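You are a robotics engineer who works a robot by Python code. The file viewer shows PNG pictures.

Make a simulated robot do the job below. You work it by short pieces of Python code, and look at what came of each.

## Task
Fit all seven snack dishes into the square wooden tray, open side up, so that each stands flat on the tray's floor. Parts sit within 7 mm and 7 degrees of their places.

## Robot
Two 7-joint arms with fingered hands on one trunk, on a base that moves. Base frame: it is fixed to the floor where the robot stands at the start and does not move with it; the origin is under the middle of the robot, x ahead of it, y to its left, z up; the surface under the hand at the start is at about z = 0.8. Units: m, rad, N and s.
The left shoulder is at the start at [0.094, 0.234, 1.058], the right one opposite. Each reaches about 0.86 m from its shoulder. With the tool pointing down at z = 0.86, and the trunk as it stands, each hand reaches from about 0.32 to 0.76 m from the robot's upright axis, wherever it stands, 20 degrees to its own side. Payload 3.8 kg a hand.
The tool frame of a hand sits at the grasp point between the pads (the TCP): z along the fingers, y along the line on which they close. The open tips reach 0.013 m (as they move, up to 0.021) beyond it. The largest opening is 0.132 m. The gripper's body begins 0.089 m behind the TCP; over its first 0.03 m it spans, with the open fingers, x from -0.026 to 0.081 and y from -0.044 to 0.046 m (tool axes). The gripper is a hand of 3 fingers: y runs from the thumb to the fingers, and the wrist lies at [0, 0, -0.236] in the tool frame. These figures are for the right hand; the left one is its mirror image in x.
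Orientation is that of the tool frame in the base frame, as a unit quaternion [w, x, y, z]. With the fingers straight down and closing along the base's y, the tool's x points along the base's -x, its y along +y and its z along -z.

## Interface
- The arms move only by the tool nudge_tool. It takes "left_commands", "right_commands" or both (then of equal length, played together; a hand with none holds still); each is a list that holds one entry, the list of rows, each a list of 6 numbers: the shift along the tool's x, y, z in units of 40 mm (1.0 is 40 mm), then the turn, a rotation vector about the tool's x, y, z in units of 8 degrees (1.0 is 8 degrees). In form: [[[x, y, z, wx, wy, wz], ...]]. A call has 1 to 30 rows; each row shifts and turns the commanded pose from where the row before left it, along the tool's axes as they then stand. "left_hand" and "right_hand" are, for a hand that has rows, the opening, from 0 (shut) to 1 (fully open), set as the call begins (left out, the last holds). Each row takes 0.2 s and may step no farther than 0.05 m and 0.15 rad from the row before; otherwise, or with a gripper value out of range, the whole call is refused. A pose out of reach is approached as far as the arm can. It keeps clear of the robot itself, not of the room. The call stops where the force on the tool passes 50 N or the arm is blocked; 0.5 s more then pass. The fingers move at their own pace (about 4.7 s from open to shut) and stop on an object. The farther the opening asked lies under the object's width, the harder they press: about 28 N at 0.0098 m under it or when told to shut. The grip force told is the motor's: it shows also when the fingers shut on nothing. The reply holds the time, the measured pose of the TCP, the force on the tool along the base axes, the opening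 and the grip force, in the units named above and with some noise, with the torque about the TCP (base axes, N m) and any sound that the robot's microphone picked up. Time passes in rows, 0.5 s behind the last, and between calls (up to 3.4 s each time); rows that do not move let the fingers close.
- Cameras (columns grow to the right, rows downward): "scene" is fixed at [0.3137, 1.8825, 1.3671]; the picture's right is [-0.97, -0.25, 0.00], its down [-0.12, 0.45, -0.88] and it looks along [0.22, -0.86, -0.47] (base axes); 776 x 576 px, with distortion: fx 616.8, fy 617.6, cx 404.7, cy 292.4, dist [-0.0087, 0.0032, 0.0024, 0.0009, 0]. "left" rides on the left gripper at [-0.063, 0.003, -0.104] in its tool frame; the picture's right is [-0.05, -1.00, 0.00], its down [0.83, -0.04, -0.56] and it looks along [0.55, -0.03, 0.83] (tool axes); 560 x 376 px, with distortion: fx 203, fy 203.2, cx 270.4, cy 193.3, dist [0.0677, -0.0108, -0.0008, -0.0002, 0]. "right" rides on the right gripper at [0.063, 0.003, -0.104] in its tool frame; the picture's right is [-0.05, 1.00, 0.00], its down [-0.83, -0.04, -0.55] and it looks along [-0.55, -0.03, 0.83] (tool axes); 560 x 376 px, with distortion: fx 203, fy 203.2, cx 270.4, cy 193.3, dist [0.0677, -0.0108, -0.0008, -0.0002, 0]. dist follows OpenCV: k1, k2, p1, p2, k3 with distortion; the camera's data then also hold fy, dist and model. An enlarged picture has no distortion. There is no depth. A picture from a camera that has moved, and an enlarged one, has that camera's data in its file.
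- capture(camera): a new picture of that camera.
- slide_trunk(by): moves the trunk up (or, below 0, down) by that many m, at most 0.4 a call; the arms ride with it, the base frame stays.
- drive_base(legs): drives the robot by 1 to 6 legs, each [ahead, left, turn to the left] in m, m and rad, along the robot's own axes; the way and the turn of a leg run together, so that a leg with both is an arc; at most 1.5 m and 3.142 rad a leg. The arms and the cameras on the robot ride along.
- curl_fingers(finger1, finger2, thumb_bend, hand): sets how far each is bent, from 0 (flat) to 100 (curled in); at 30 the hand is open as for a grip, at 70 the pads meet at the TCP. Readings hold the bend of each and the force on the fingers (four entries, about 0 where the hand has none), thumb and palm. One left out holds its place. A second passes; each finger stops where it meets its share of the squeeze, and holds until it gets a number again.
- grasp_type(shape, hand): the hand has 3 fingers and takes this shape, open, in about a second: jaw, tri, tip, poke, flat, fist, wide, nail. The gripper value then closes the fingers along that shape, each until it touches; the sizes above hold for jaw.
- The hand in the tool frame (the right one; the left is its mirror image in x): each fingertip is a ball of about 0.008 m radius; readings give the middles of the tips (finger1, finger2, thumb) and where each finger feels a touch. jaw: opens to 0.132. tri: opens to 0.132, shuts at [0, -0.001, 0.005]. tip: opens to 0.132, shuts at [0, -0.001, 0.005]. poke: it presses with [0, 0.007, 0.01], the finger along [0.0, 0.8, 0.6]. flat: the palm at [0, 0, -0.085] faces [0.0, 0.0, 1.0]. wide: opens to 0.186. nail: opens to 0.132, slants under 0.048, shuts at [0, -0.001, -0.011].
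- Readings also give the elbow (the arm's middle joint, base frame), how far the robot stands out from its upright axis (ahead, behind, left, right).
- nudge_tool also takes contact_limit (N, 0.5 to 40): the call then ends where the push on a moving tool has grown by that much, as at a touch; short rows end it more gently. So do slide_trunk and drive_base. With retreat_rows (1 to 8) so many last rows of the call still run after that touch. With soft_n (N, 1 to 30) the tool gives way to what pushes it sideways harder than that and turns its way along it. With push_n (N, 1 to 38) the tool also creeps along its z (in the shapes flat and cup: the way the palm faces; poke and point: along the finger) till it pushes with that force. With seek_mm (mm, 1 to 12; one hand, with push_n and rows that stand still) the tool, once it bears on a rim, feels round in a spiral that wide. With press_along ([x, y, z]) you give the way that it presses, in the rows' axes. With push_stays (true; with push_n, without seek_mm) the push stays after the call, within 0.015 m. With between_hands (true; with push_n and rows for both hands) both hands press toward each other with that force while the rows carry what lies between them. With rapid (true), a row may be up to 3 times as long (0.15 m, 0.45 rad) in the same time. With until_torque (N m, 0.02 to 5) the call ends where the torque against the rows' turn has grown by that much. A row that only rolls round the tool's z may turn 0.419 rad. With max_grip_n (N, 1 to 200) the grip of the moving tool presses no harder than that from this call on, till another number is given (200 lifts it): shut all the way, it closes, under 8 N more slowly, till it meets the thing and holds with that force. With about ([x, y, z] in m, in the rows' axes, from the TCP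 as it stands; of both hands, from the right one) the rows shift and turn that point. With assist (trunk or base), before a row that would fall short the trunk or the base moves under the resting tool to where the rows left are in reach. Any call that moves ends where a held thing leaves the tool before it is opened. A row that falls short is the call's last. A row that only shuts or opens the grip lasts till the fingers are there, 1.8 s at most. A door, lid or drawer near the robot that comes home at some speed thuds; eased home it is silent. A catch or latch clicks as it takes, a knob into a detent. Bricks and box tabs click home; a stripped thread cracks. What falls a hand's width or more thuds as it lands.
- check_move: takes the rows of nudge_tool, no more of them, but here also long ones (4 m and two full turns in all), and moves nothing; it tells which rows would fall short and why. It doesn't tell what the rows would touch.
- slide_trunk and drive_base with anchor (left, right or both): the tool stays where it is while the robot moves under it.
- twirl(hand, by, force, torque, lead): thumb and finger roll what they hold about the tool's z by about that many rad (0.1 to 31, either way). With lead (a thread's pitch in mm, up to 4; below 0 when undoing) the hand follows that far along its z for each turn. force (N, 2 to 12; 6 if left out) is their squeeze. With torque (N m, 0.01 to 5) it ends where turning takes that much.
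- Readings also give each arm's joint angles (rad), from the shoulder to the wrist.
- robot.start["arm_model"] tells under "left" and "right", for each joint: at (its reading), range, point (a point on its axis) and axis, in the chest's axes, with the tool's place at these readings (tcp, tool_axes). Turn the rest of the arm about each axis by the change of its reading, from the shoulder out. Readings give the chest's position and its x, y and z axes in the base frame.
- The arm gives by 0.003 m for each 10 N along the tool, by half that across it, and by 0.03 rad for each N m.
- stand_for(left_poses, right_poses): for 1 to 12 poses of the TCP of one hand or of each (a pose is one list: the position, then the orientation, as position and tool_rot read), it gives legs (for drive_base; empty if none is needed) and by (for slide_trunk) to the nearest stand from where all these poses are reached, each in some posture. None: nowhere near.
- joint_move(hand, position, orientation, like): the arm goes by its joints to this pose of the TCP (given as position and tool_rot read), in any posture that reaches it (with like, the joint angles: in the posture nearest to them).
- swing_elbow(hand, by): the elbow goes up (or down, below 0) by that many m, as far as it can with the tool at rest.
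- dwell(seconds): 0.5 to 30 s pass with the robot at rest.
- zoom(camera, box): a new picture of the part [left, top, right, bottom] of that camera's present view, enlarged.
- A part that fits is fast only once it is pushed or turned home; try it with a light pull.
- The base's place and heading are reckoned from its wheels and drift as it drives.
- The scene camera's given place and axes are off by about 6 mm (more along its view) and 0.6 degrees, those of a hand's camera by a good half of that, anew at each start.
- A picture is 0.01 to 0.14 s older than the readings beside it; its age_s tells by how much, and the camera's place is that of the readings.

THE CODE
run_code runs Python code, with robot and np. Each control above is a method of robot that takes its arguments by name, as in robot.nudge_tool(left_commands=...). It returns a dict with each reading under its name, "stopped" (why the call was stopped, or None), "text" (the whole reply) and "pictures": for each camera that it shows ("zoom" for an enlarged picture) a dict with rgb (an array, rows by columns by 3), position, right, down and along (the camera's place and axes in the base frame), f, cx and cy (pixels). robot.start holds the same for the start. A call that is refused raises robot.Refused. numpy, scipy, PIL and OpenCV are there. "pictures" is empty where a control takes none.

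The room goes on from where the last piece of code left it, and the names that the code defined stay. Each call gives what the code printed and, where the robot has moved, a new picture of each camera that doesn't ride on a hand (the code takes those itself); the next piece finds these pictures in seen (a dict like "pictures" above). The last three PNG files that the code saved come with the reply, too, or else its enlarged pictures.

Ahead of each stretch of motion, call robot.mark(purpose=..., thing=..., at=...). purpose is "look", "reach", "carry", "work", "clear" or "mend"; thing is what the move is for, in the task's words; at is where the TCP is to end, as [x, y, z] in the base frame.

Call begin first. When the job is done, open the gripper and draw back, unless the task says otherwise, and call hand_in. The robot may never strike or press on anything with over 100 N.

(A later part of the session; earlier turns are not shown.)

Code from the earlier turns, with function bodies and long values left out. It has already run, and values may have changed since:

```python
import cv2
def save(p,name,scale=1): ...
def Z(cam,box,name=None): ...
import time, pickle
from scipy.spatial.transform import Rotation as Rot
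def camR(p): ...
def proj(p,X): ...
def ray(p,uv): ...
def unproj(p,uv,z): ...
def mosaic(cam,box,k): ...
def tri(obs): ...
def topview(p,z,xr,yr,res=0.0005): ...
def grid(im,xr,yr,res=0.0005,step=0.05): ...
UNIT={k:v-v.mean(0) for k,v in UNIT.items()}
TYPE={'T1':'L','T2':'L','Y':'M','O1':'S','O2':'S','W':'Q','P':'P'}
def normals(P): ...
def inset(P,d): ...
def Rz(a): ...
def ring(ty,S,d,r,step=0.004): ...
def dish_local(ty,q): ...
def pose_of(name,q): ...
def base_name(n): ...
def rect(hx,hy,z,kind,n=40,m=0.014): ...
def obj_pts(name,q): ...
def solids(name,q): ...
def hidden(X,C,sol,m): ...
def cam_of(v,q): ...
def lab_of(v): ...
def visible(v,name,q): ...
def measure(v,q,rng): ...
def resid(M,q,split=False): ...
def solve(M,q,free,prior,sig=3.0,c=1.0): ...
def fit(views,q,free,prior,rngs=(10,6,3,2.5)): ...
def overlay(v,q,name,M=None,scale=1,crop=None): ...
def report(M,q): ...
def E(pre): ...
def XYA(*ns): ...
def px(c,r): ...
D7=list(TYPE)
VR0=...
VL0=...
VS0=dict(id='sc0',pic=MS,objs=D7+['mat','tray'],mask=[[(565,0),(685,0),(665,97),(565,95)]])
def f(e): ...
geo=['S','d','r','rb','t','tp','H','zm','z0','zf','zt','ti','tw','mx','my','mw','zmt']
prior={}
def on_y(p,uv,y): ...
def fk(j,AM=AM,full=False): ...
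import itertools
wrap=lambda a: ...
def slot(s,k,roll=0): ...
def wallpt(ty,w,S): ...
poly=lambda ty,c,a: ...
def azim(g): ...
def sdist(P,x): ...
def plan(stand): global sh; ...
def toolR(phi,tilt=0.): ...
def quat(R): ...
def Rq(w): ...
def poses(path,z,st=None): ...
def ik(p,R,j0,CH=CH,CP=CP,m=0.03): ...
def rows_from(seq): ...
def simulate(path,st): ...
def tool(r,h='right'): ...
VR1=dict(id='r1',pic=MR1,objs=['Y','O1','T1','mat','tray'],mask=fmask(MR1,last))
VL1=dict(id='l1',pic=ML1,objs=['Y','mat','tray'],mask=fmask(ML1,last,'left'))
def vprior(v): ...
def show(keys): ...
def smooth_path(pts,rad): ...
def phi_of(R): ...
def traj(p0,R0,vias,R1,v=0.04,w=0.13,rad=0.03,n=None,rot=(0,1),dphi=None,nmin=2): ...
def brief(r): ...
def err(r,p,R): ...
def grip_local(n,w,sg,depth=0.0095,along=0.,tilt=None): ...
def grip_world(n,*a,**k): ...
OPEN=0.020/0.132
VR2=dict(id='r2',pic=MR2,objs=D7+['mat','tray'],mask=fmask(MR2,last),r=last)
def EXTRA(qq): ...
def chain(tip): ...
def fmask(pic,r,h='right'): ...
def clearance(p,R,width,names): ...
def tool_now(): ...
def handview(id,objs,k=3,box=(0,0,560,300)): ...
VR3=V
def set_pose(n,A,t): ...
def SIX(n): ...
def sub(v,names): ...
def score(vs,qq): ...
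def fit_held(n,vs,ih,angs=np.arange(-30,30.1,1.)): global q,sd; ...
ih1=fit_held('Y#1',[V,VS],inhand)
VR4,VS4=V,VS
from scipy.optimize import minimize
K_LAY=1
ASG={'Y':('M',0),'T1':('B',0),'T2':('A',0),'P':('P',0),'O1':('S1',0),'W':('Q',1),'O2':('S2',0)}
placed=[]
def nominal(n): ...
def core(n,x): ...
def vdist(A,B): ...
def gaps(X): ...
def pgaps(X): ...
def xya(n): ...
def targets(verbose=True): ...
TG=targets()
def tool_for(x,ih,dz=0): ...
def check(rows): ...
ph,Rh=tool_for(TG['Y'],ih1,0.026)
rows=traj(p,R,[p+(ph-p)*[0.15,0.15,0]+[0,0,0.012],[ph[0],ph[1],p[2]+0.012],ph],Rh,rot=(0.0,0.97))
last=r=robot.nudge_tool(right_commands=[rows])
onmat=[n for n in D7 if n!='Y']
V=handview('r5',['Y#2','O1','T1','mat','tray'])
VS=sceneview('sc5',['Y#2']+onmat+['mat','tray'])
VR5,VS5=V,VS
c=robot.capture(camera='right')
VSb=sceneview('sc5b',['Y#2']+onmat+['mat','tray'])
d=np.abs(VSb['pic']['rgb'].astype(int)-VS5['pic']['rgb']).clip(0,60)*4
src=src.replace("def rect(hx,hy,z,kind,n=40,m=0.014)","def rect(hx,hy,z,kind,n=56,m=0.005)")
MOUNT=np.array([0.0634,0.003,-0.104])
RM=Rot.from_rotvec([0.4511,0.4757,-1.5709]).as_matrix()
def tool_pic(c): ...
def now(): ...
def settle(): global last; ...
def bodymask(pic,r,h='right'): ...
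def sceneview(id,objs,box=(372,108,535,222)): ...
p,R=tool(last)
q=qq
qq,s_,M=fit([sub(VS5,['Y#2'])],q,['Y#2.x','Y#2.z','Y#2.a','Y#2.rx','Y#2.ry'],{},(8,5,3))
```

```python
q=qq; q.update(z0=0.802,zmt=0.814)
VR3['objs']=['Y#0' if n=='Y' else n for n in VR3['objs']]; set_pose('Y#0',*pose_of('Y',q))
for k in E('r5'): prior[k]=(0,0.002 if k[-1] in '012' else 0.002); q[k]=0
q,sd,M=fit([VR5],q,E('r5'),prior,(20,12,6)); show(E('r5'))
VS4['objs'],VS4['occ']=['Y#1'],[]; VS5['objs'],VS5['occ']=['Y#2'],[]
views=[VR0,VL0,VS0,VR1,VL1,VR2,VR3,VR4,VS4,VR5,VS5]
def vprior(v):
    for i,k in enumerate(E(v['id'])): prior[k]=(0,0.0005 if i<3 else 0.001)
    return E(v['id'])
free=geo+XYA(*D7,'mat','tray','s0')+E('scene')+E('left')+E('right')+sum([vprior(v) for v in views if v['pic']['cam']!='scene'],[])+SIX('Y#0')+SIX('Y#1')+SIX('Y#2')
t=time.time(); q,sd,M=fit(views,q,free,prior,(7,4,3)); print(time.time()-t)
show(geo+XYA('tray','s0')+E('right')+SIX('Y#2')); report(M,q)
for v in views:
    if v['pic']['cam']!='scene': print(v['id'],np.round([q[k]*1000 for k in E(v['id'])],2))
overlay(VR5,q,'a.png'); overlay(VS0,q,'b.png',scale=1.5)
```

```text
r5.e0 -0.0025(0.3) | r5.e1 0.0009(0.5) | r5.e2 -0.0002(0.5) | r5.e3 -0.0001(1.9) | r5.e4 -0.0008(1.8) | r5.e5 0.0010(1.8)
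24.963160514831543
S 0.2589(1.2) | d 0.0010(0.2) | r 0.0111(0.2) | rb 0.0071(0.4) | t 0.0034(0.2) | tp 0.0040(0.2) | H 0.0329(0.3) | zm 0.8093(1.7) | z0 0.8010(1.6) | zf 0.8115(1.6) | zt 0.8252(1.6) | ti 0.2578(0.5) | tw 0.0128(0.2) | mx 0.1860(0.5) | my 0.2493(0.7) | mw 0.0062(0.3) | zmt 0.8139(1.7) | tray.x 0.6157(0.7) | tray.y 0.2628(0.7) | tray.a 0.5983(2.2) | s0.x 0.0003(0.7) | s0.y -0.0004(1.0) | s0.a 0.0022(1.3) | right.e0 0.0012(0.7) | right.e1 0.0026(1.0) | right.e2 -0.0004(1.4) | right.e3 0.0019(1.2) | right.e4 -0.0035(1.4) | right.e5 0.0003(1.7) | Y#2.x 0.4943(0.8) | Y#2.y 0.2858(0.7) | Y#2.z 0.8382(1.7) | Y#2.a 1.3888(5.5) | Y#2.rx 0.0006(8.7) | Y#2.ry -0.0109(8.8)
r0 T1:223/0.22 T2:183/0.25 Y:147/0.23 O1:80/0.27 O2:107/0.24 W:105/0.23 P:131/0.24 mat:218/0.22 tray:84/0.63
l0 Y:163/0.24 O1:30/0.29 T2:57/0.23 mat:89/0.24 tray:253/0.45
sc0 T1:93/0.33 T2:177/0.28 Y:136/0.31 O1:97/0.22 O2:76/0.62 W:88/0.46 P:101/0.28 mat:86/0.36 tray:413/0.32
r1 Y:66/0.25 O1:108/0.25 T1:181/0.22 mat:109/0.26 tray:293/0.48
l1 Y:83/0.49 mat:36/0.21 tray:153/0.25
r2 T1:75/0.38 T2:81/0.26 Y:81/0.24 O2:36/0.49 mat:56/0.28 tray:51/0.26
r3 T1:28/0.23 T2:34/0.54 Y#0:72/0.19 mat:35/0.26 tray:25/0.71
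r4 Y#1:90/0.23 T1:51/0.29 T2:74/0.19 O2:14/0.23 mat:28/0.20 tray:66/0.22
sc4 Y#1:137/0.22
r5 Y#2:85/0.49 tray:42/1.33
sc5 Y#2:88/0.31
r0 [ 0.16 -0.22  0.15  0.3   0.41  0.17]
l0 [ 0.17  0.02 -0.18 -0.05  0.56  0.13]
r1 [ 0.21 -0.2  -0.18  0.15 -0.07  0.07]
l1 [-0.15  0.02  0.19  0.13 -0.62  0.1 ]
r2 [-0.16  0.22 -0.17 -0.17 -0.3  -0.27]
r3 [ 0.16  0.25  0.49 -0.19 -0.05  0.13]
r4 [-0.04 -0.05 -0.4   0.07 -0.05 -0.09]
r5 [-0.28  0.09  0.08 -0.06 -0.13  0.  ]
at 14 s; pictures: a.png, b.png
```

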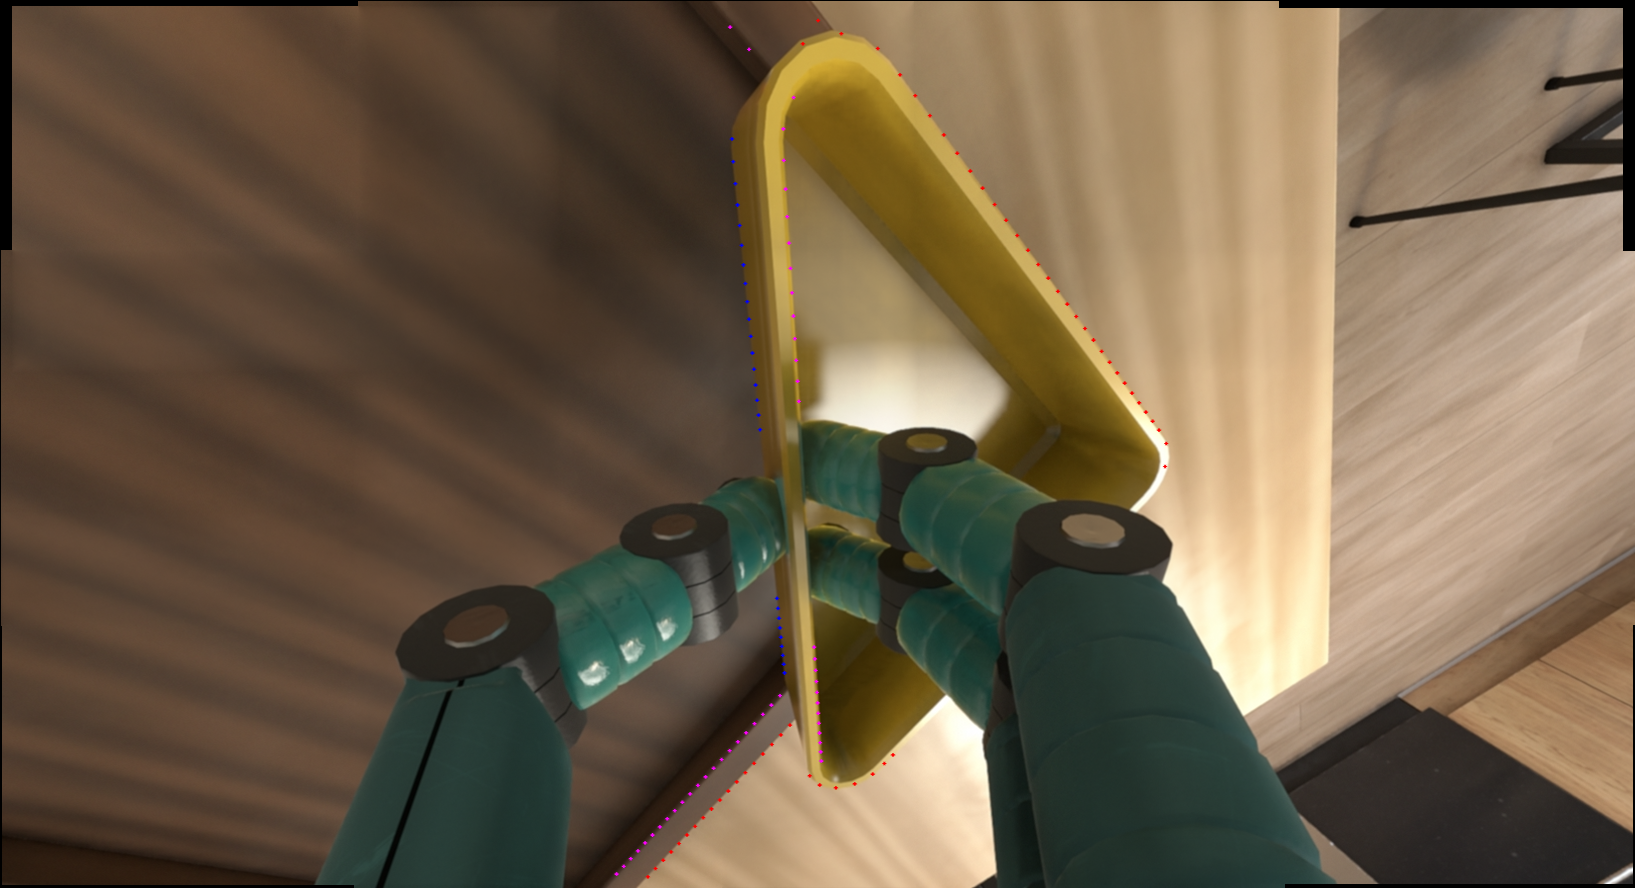

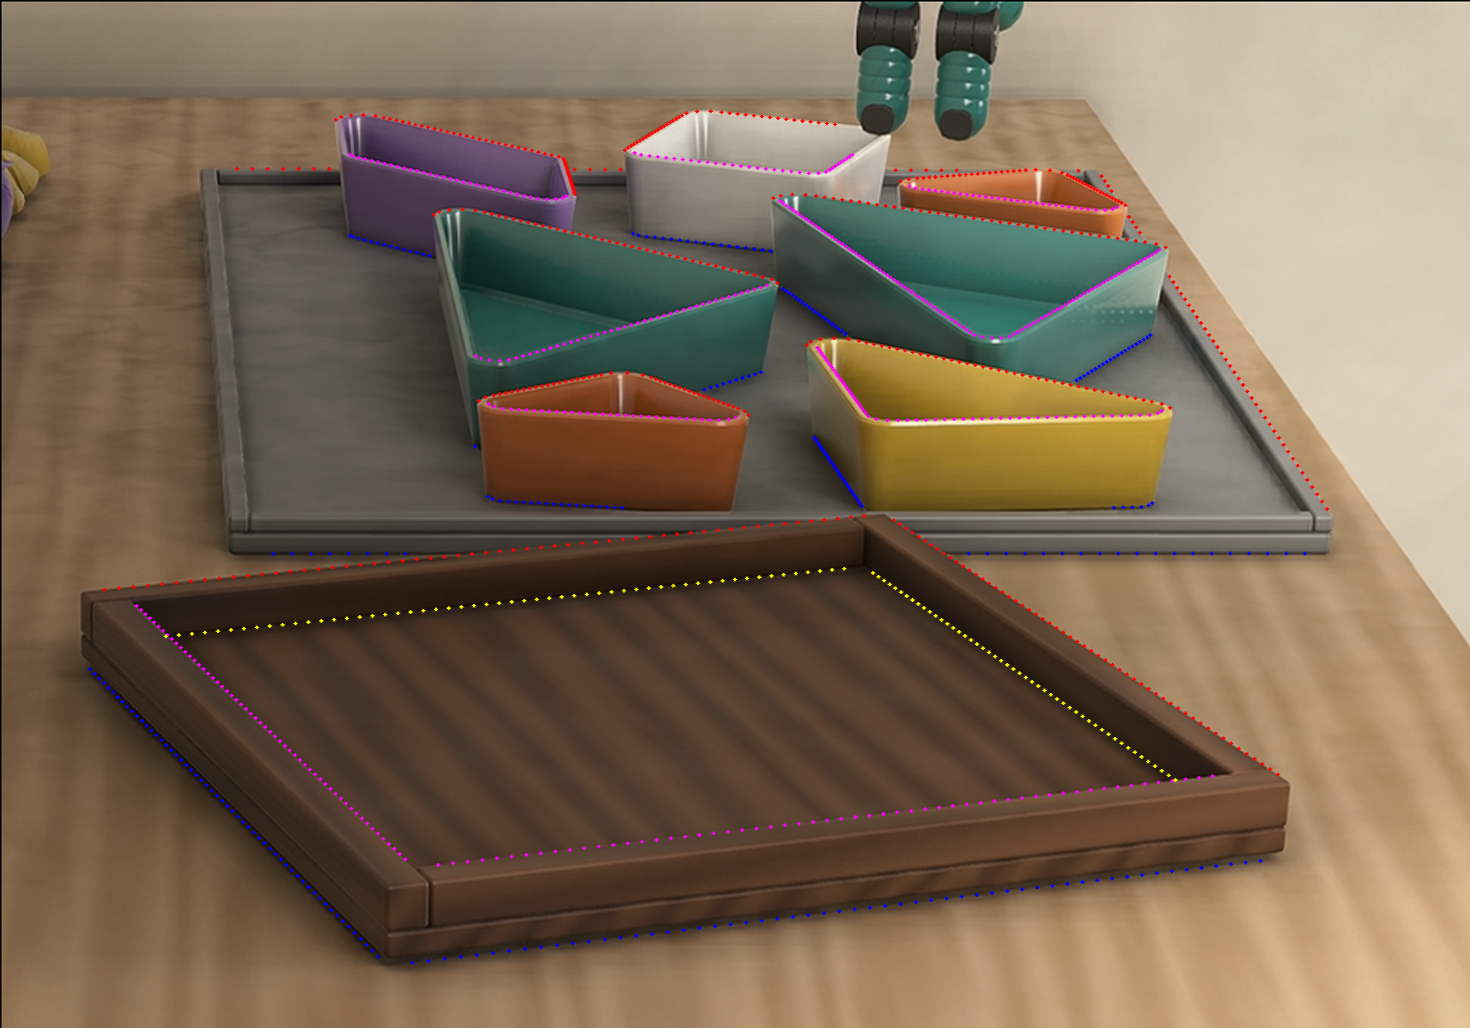

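```python
src=src.replace("    if b=='mat' and c['cam']=='scene': ok&=(K!=2)\n","    if b=='mat' and c['cam']=='scene': ok&=(K!=2)\n    if b=='tray': ok&=(K!=1)\n")
open('fitlib.py','w').write(src); exec(src)
def held(n):
    p,R=tool(last); A,t=pose_of(n,q); return R.T@A,R.T@(t-p)
def go(rows,**k):
    global last
    last=robot.nudge_tool(right_commands=[rows],**k); brief(last); settle(); return last
def lower_rows(pt,Rt_,over=0.001):
    p,R=tool(last); h=p[2]-pt[2]; hs=[h-0.003]; 
    n=max(1,int(np.ceil((h-0.003-0.005)/0.005))); hs+=list(np.linspace(h-0.003,0.005,n+1)[1:])+[0.0025,0.001,0,-over]
    rv=Rot.from_matrix(R.T@Rt_).as_rotvec(); seq=[(p,R)]
    for i,z in enumerate(hs):
        k=min(1,(i+1)/2); seq.append((np.r_[p[:2]+(pt-p)[:2]*k,pt[2]+z],R@Rot.from_rotvec(rv*k).as_matrix()))
    return rows_from(seq)
TG=targets(); ih=held('Y#2'); pt,Rt_=tool_for(TG['Y'],ih); err(last,pt,Rt_)
go(lower_rows(pt,Rt_),contact_limit=4); err(last,pt,Rt_)
V=handview('r6',['Y#3','tray']); VS=sceneview('sc6',['Y#3','tray'])
ih3=fit_held('Y#3',[V,VS],ih,np.arange(-3,4.)); VR6,VS6=V,VS
print('off target',((xya('Y#3')-TG['Y'])*1000).round(1),'z',(q['Y#3.z']-q['zf'])*1000); pgaps({'Y':xya('Y#3')})
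overlay(V,q,'a.png',scale=0.7); overlay(VS,q,'b.png',scale=3,crop=(540,320,900,600))
```

```text
{'T1-T2': 2.8, 'T1-O1': 2.9, 'T1-P': 3.1, 'T2-O2': 2.9, 'T2-W': 3.1, 'Y-W': 2.8, 'Y-P': 2.8, 'O1-W': 2.8, 'O1-P': 2.6, 'O2-W': 2.8, 'T1-wall': 1.5, 'T2-wall': 1.5, 'Y-wall': 2.0, 'O2-wall': 1.8, 'W-wall': 7.4, 'P-wall': 1.8}
pose error mm [-0.8  0.3 27. ] deg [ 0.03 -0.62  0.31]
t; 16.7; stopped; stopped in row 9 (right hand): the force on the tool changed by as much as was asked; the commanded pose now lies on the row's line, as far along as the tool got; position [0.5233, 0.2787, 0.8364]; wrist_force [0.2, -1.1, 0.7]; ft_torque [0.01, -0.07, 0.0]; width 0.001; gripper_force 28.0; finger forces [13.3, 12.5, 0.0, 0.0, 25.7, 0.0]; fingertips [[0.0123, 0.0072, 0.005], [-0.0118, 0.0069, 0.0042], [-0.0002, -0.0074, 0.0027]]; joint angles [1.96, 0.808, -1.265, 1.587, 1.881, -1.503, -1.293]; chest; [0.1273, 0.1056, 1.0501]
  > right_touch: [[0.0112, 0.0024, 0.0046], [-0.0117, 0.0021, 0.0035], [-0.0001, -0.0013, 0.0044]]
  > right joints allow a turn about the tool's z of: [4.887, -1.745]
  > stopped in row 9 (right hand): the force on the tool changed by as much as was asked; the commanded pose now lies on the row's line, as far along as the tool got
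pose error mm [ 0.7 -1.1  0.5] deg [-0.23  0.18  0.23]
r6 Y#3:94/0.41 tray:42/0.51
sc6 Y#3:54/0.24 tray:218/0.25
turn in hand deg [ 0.   0.3 -0.2] slip mm [-0.1  0.2 -0.2] tilt [-0.4  0.2] pivot in dish [-0.0003 -0.0257  0.0215]
off target [ 0.5 -1.4  9. ] z 0.8597037278139652
{'Y-wall': 1.4}
at 17 s; pictures: scene, a.png, b.png
```

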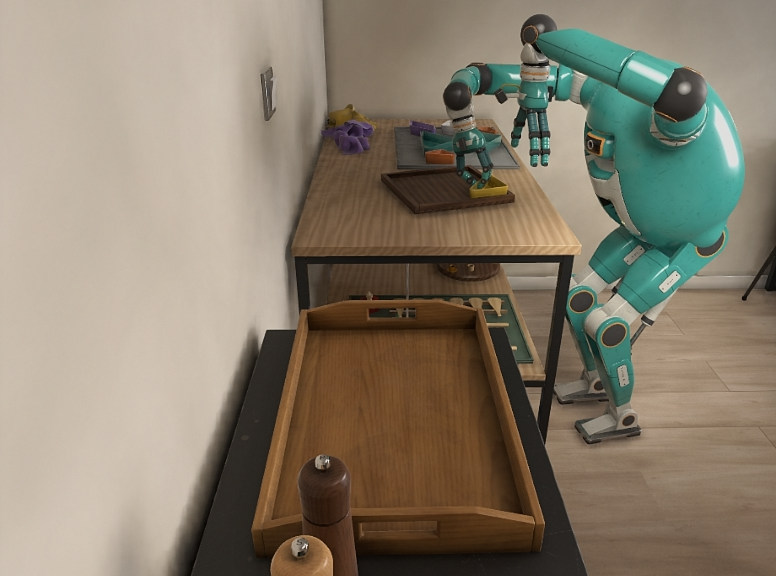

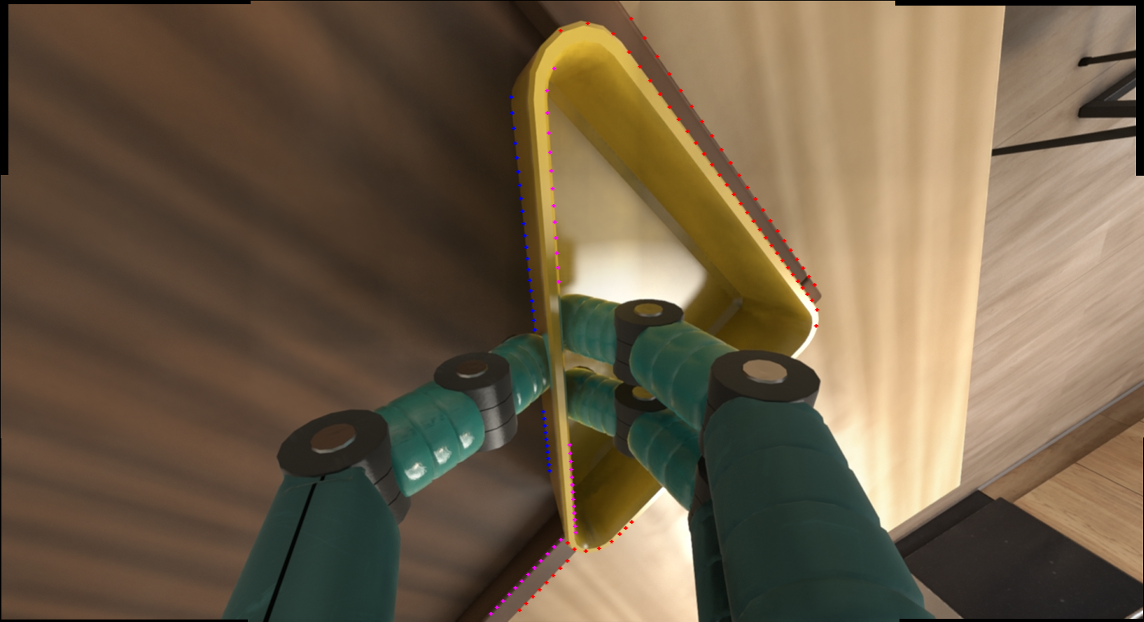

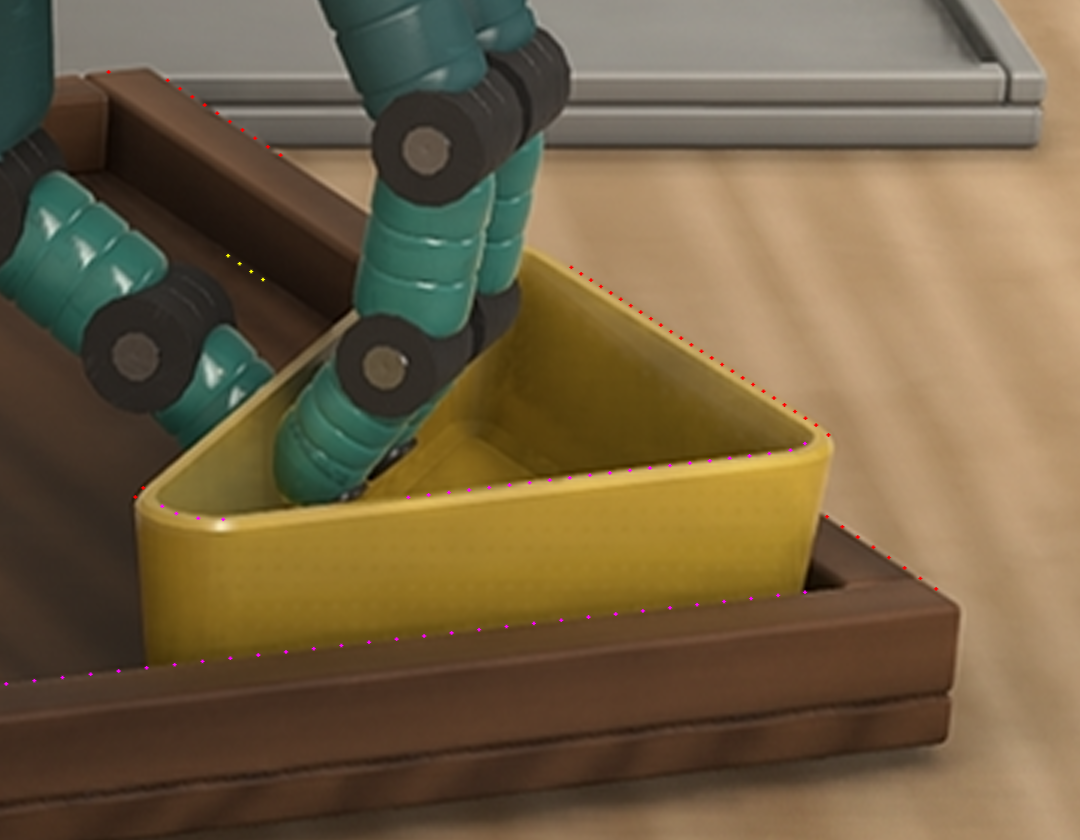

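```python
def put_down(n,src_):
    for s in ('.x','.y','.a'): q[n+'@'+s]=q[src_+s]
    placed.append(n)
put_down('Y','Y#3')
ASG['T2']=('B',0); ASG['T1']=('A',0)
def span_world(n,depth=0.0035,off=0.):
    P=UNIT['L']*q['S']; y0=P[0,1]+q['d']; y1=inset(P,q['d']+q['r'])[2,1]+q['r']; A,t=pose_of(n,q)
    R=toolR(-np.pi/2); return A@(np.array([0,(y0+y1)/2,q['H']-depth])+R@[off,0.0005,0])+t,A@R
pg,Rg=span_world('T2'); pre=pg+[0,0,0.042]; p,R=tool(last); print(pg,np.degrees(phi_of(Rg)))
robot.mark(purpose='clear',thing='yellow snack dish',at=p.tolist())
go([[0]*6]*3,right_hand=OPEN)
p,R=tool(last)
rows=traj(p,R,[p+[0.008,-0.002,0.075],pre+[0,0,0.03],pre],Rg,rot=(0.04,1.0),w=0.145); print(len(rows)); check(rows)
robot.mark(purpose='reach',thing='large teal snack dish',at=pg.tolist())
go(rows,right_hand=1.0); err(last,pre,Rg)
V=handview('r7',onmat+['mat']); VS=sceneview('sc7',['Y@','tray'])
q,sd,M=fit([V],q,vprior(V),prior,(8,5,3)); report(M,q); show(E('r7')); VR7,VS7=V,VS
overlay(V,q,'a.png'); overlay(VS,q,'b.png',scale=1.5)
```

```text
[ 0.57748822 -0.2224001   0.83866889] 30.388739476671294
t; 18.2; stopped; None; position [0.5227, 0.2781, 0.8362]; wrist_force [0.3, -0.3, -0.2]; ft_torque [0.0, 0.0, 0.04]; width 0.0202; gripper_force 0.0; finger forces [0.1, 0.0, 0.0, 0.1, 0.0, 0.0]; fingertips [[0.012, 0.0183, 0.0049], [-0.0126, 0.0183, 0.0047], [-0.0002, -0.0193, 0.0042]]; joint angles [1.958, 0.812, -1.265, 1.588, 1.881, -1.503, -1.295]; chest; [0.1273, 0.1057, 1.0501]
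  > right joints allow a turn about the tool's z of: [4.887, -1.745]
23
t; 23.3; stopped; None; position [0.5765, -0.2223, 0.8775]; wrist_force [0.4, -0.2, 0.1]; ft_torque [0.0, -0.02, 0.0]; width 0.1319; gripper_force 0.2; finger forces [0.0, 0.1, 0.0, 0.0, 0.1, 0.0]; fingertips [[0.0114, 0.0735, 0.0052], [-0.0115, 0.0744, 0.005], [0.0006, -0.0749, 0.0047]]; joint angles [1.765, 2.367, -1.417, 2.182, 1.887, -1.339, 0.136]; chest; [0.1281, 0.105, 1.0514]
  > right joints allow a turn about the tool's z of: [3.142, -3.142]
pose error mm [-1.8 -0.2 -2.6] deg [ 0.2 -0.3 -0.3]
r7 T1:65/0.70 T2:123/0.21 O2:108/0.26 W:80/0.02 mat:42/0.74
r7.e0 -0.0005(0.2) | r7.e1 0.0010(0.2) | r7.e2 0.0000(0.2) | r7.e3 -0.0007(0.9) | r7.e4 -0.0005(0.8) | r7.e5 0.0001(0.8)
at 23 s; pictures: scene, a.png, b.png
```

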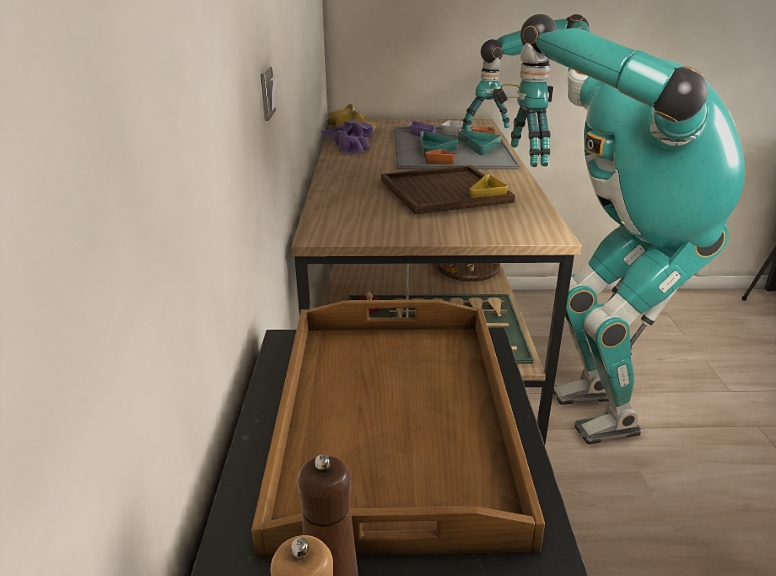

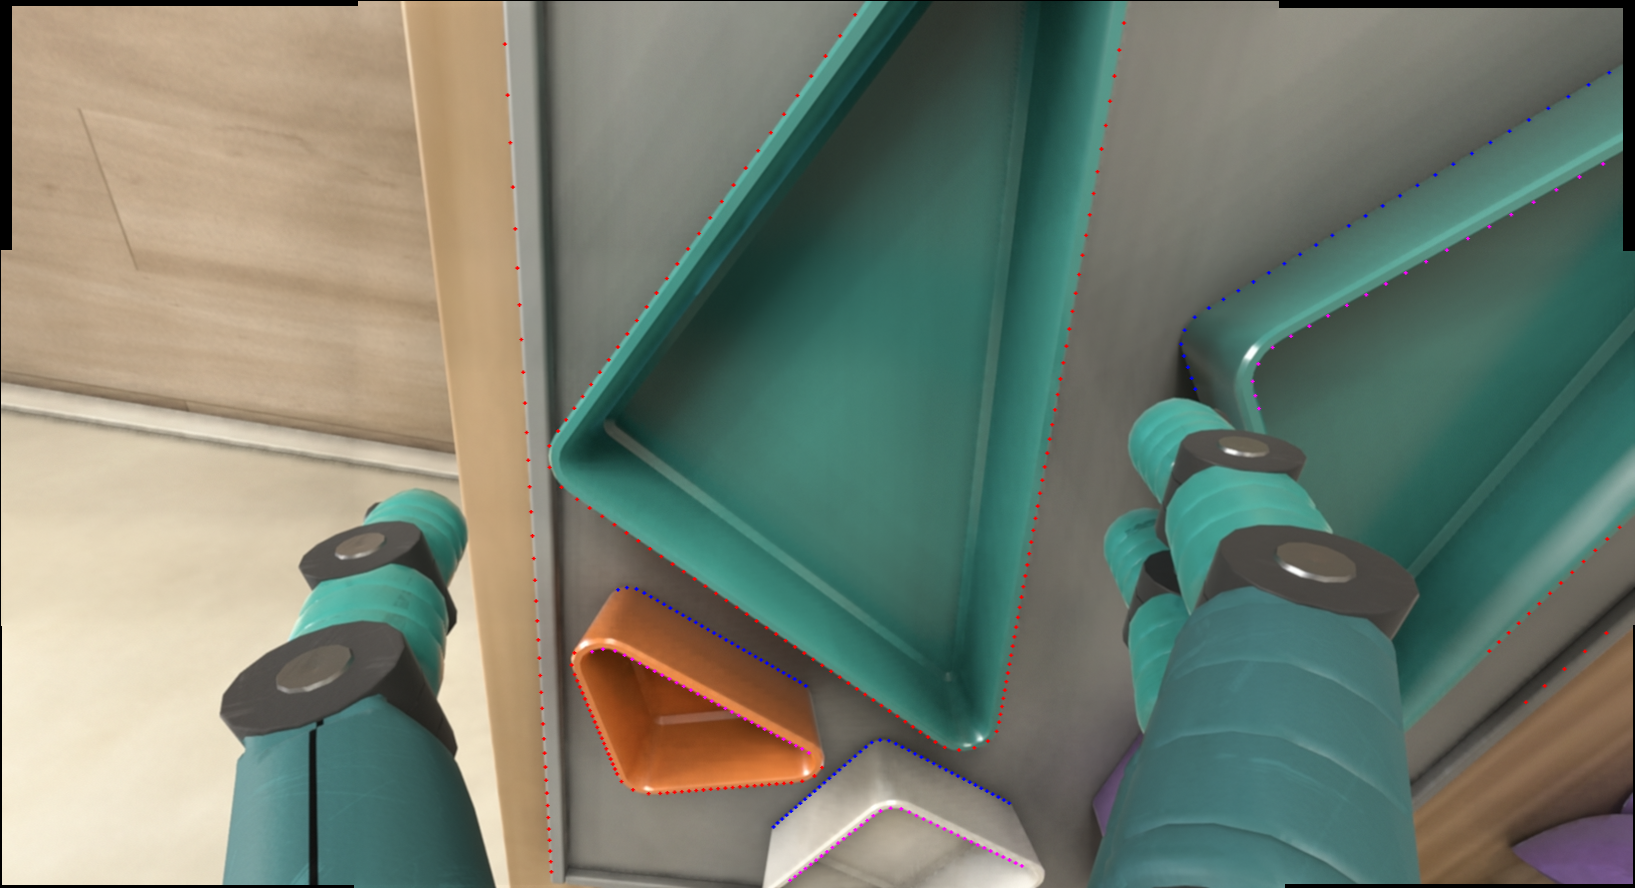

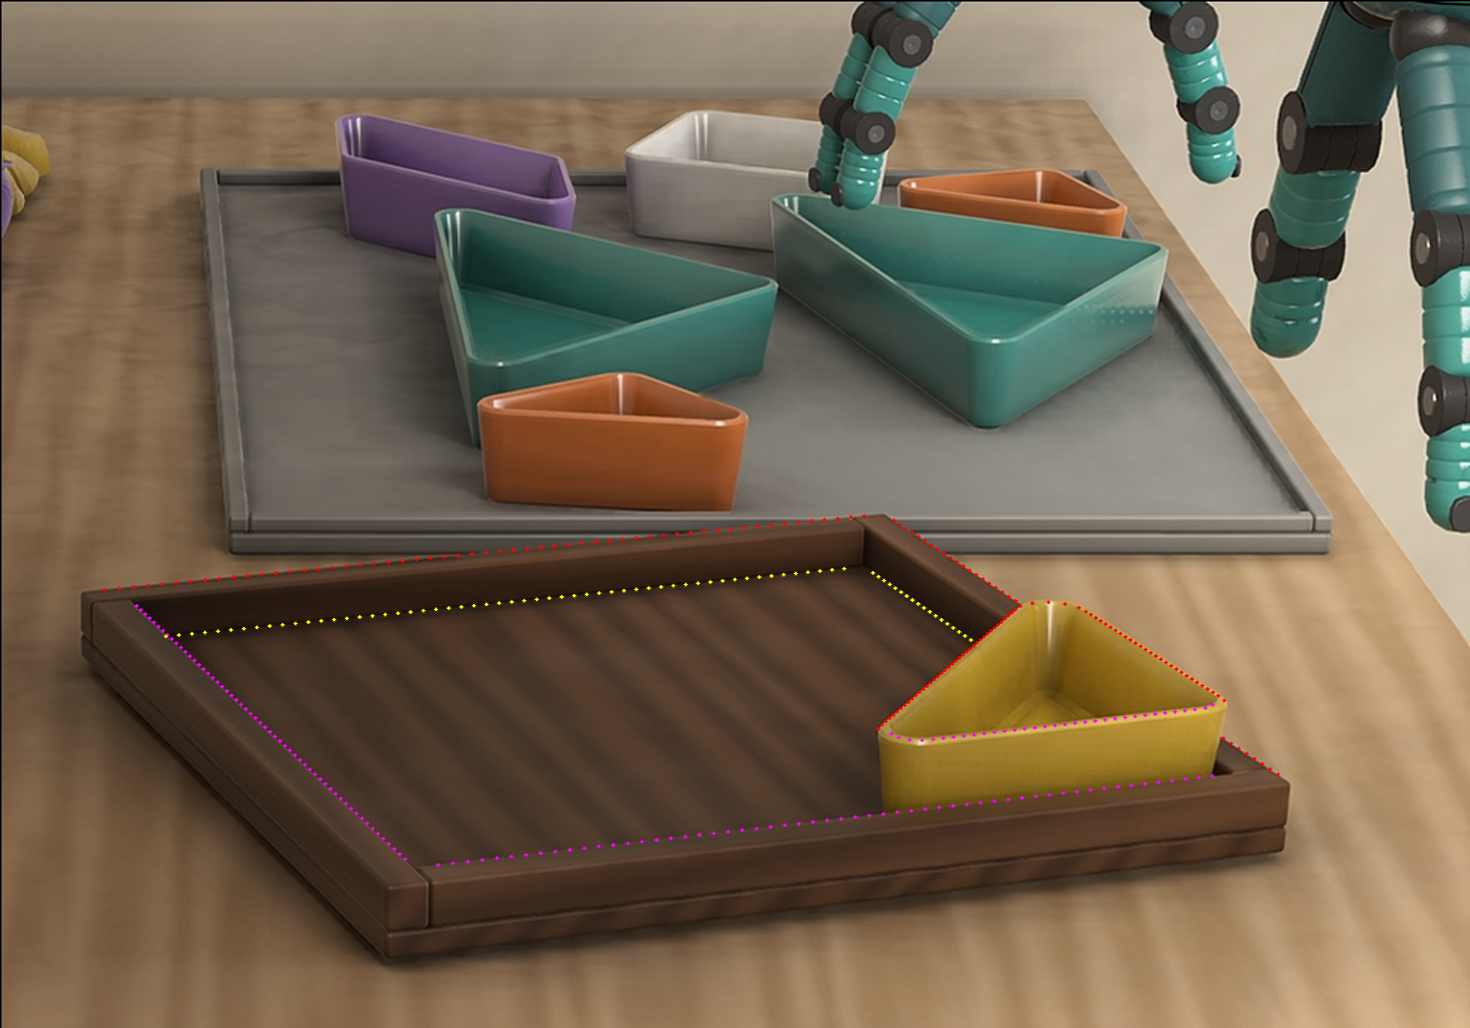

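```python
VS7['objs']=['Y@']; VS7['occ']=['tray']; VS6['objs']=['Y#3']; VS6['occ']=['tray']
views+=[VR6,VS6,VR7,VS7]; free+=E('r6')+E('r7')+SIX('Y#3')+XYA('Y@')
t=time.time(); q,sd,M=fit(views,q,free,prior,(4,3)); print(time.time()-t)
show(geo+XYA('tray','s0','Y@')+E('right'))
for v in views:
    if v['pic']['cam']!='scene': print(v['id'],np.round([q[k]*1000 for k in E(v['id'])],2))
def tool_corr(v):
    qq={k:q[k] for k in E(v['id'])}; return tool_pic(cam_of(v,qq))
def tipdraw(v,p,R,tips,scale,crop,name):
    c=cam_of(v,q); im=cv2.resize(v['pic']['rgb'],None,fx=scale,fy=scale,interpolation=cv2.INTER_CUBIC)
    for tip,rad in zip(tips,(0.008,0.008,0.009)):
        X=R@tip+p; d=X-c['position']; d/=np.linalg.norm(d); a=np.cross(d,[0,0,1.]); a/=np.linalg.norm(a); b=np.cross(d,a); th=np.linspace(0,2*np.pi,40)
        for u in proj(c,X+rad*(np.outer(np.cos(th),a)+np.outer(np.sin(th),b))): cv2.circle(im,tuple(int(round(x)) for x in (u+.5)*scale-.5),1,(255,0,0),-1)
    save(im[int(crop[1]*scale):int(crop[3]*scale),int(crop[0]*scale):int(crop[2]*scale)],name)
p,R=tool_corr(VR7); tips=np.array([[0.012,0.074,0.005],[-0.012,0.074,0.005],[0,-0.075,0.004]])
tipdraw(VR7,p,R,tips,1.5,(280,360,1330,640),'a.png'); tipdraw(VS7,p,R,tips,5,(520,50,840,160),'b.png')
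```

```text
14.253347396850586
S 0.2586(1.1) | d 0.0009(0.2) | r 0.0111(0.1) | rb 0.0071(0.4) | t 0.0034(0.2) | tp 0.0040(0.2) | H 0.0328(0.3) | zm 0.8092(1.5) | z0 0.8005(1.5) | zf 0.8114(1.5) | zt 0.8251(1.5) | ti 0.2577(0.5) | tw 0.0129(0.2) | mx 0.1858(0.5) | my 0.2490(0.6) | mw 0.0062(0.3) | zmt 0.8138(1.5) | tray.x 0.6158(0.6) | tray.y 0.2630(0.6) | tray.a 0.5989(2.0) | s0.x 0.0004(0.7) | s0.y -0.0005(1.0) | s0.a 0.0025(1.2) | Y@.x 0.4950(0.7) | Y@.y 0.2825(1.6) | Y@.a 1.3904(7.3) | right.e0 0.0013(0.5) | right.e1 0.0029(1.0) | right.e2 -0.0001(1.2) | right.e3 0.0022(1.1) | right.e4 -0.0029(1.3) | right.e5 0.0001(1.6)
r0 [ 0.16 -0.31  0.28  0.3   0.4   0.14]
l0 [ 0.18 -0.01 -0.15 -0.03  0.53  0.11]
r1 [ 0.12 -0.25 -0.21  0.15 -0.09  0.14]
l1 [-0.15  0.04  0.17  0.12 -0.58  0.09]
r2 [ 0.03  0.07 -0.21 -0.05 -0.21 -0.26]
r3 [ 0.32  0.12  0.42 -0.1   0.12  0.12]
r4 [ 0.08 -0.2  -0.44  0.19  0.13 -0.11]
r5 [-0.34 -0.01  0.12  0.02 -0.2   0.04]
r6 [-0.14  0.03  0.14 -0.02 -0.05 -0.03]
r7 [-0.18  0.64 -0.1  -0.37 -0.25 -0.03]
at 23 s; pictures: a.png, b.png
```

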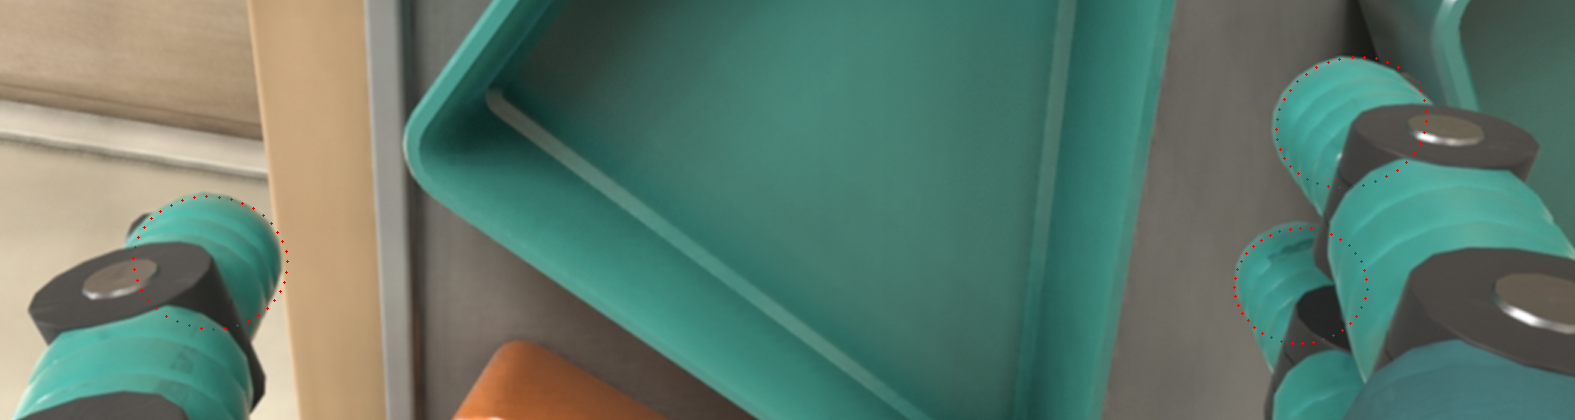

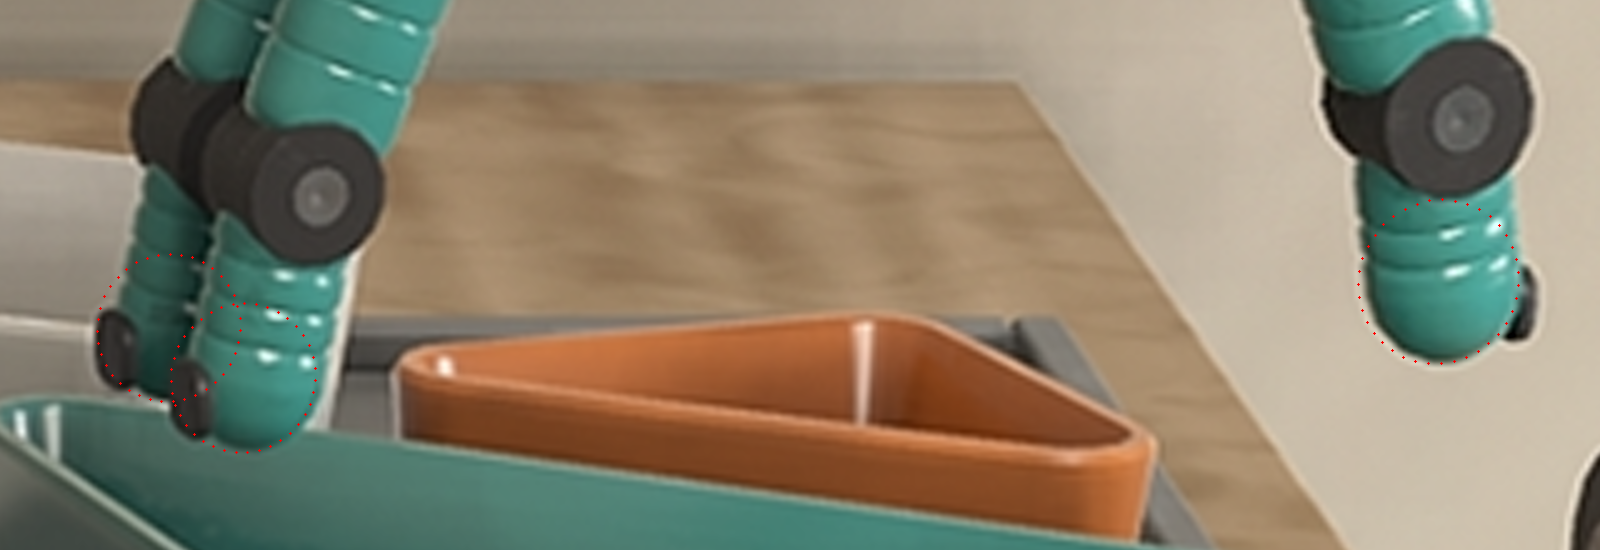

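```python
pg,Rg=span_world('T2',depth=0.0038); cl=clearance(pg,Rg,0.132,['T2','T1','O2']); print(cl); assert cl['T1']>4
p,R=tool_corr(VR7); dcorr=p-tool(last)[0]
go(traj(p,R,[np.r_[pg[:2],p[2]-0.015],pg],Rg,n=5,rot=(0,0.5))); err(last,pg-dcorr,Rg)
assert last['stopped'] is None and np.linalg.norm(tool(last)[0]+dcorr-pg)<0.002 and max(last['right_finger forces'])<1
go([[0]*6],right_hand=0); err(last,pg-dcorr,Rg)
ih=held('T2'); onmat.remove('T2')
V=handview('r8',['T2#0']+onmat+['mat']); VS=sceneview('sc8',['T2#0']+onmat)
ih=fit_held('T2#0',[V,VS],ih,[0]); overlay(V,q,'a.png'); overlay(VS,q,'b.png',scale=3,crop=(480,40,860,320))
```

```text
{'T2': 1.5, 'T1': 20.8, 'O2': 47.8}
t; 24.7; stopped; None; position [0.5774, -0.2214, 0.8386]; wrist_force [0.1, -0.1, 0.3]; ft_torque [0.0, -0.03, 0.04]; width 0.1319; gripper_force 0.1; finger forces [0.1, 0.0, 0.0, 0.0, 0.0, 0.1]; fingertips [[0.0114, 0.0735, 0.0052], [-0.0115, 0.0744, 0.005], [0.0006, -0.0749, 0.0047]]; joint angles [1.709, 2.316, -1.501, 2.19, 1.822, -1.216, 0.159]; chest; [0.1281, 0.105, 1.0514]
  > right joints allow a turn about the tool's z of: [2.793, -3.142]
pose error mm [-0.3 -1.2  0.7] deg [-0.04  0.25 -0.22]
t; 26.0; stopped; None; position [0.5769, -0.2217, 0.8389]; wrist_force [-0.2, 0.2, -0.4]; ft_torque [-0.04, 0.11, 0.01]; width 0.1187; gripper_force 28.0; finger forces [14.2, 14.7, 0.0, 0.0, 29.1, 0.0]; fingertips [[0.0119, 0.0658, 0.0063], [-0.0123, 0.066, 0.0055], [-0.0001, -0.0661, 0.005]]; joint angles [1.707, 2.316, -1.499, 2.189, 1.824, -1.22, 0.157]; chest; [0.128, 0.105, 1.0514]
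  > right_touch: [[0.011, 0.0621, -0.0009], [-0.0121, 0.0618, -0.0026], [0.0001, -0.0605, -0.0038]]
  > right joints allow a turn about the tool's z of: [2.793, -3.142]
pose error mm [-0.7 -1.2 -0.1] deg [-0.14  0.54 -0.1 ]
r8 T2#0:77/0.02 T1:40/0.80 O2:73/0.49 W:13/0.24 mat:10/0.13
sc8 T2#0:167/0.51 T1:98/0.25 O1:111/0.25 O2:59/0.75 W:73/0.75 P:101/0.25
turn in hand deg [ 0.5 -0.3 -0.1] slip mm [-0.   0.1  0.1] tilt [-0.5  0.2] pivot in dish [-0.0001  0.0191  0.0246]
at 26 s; pictures: scene, a.png, b.png
```

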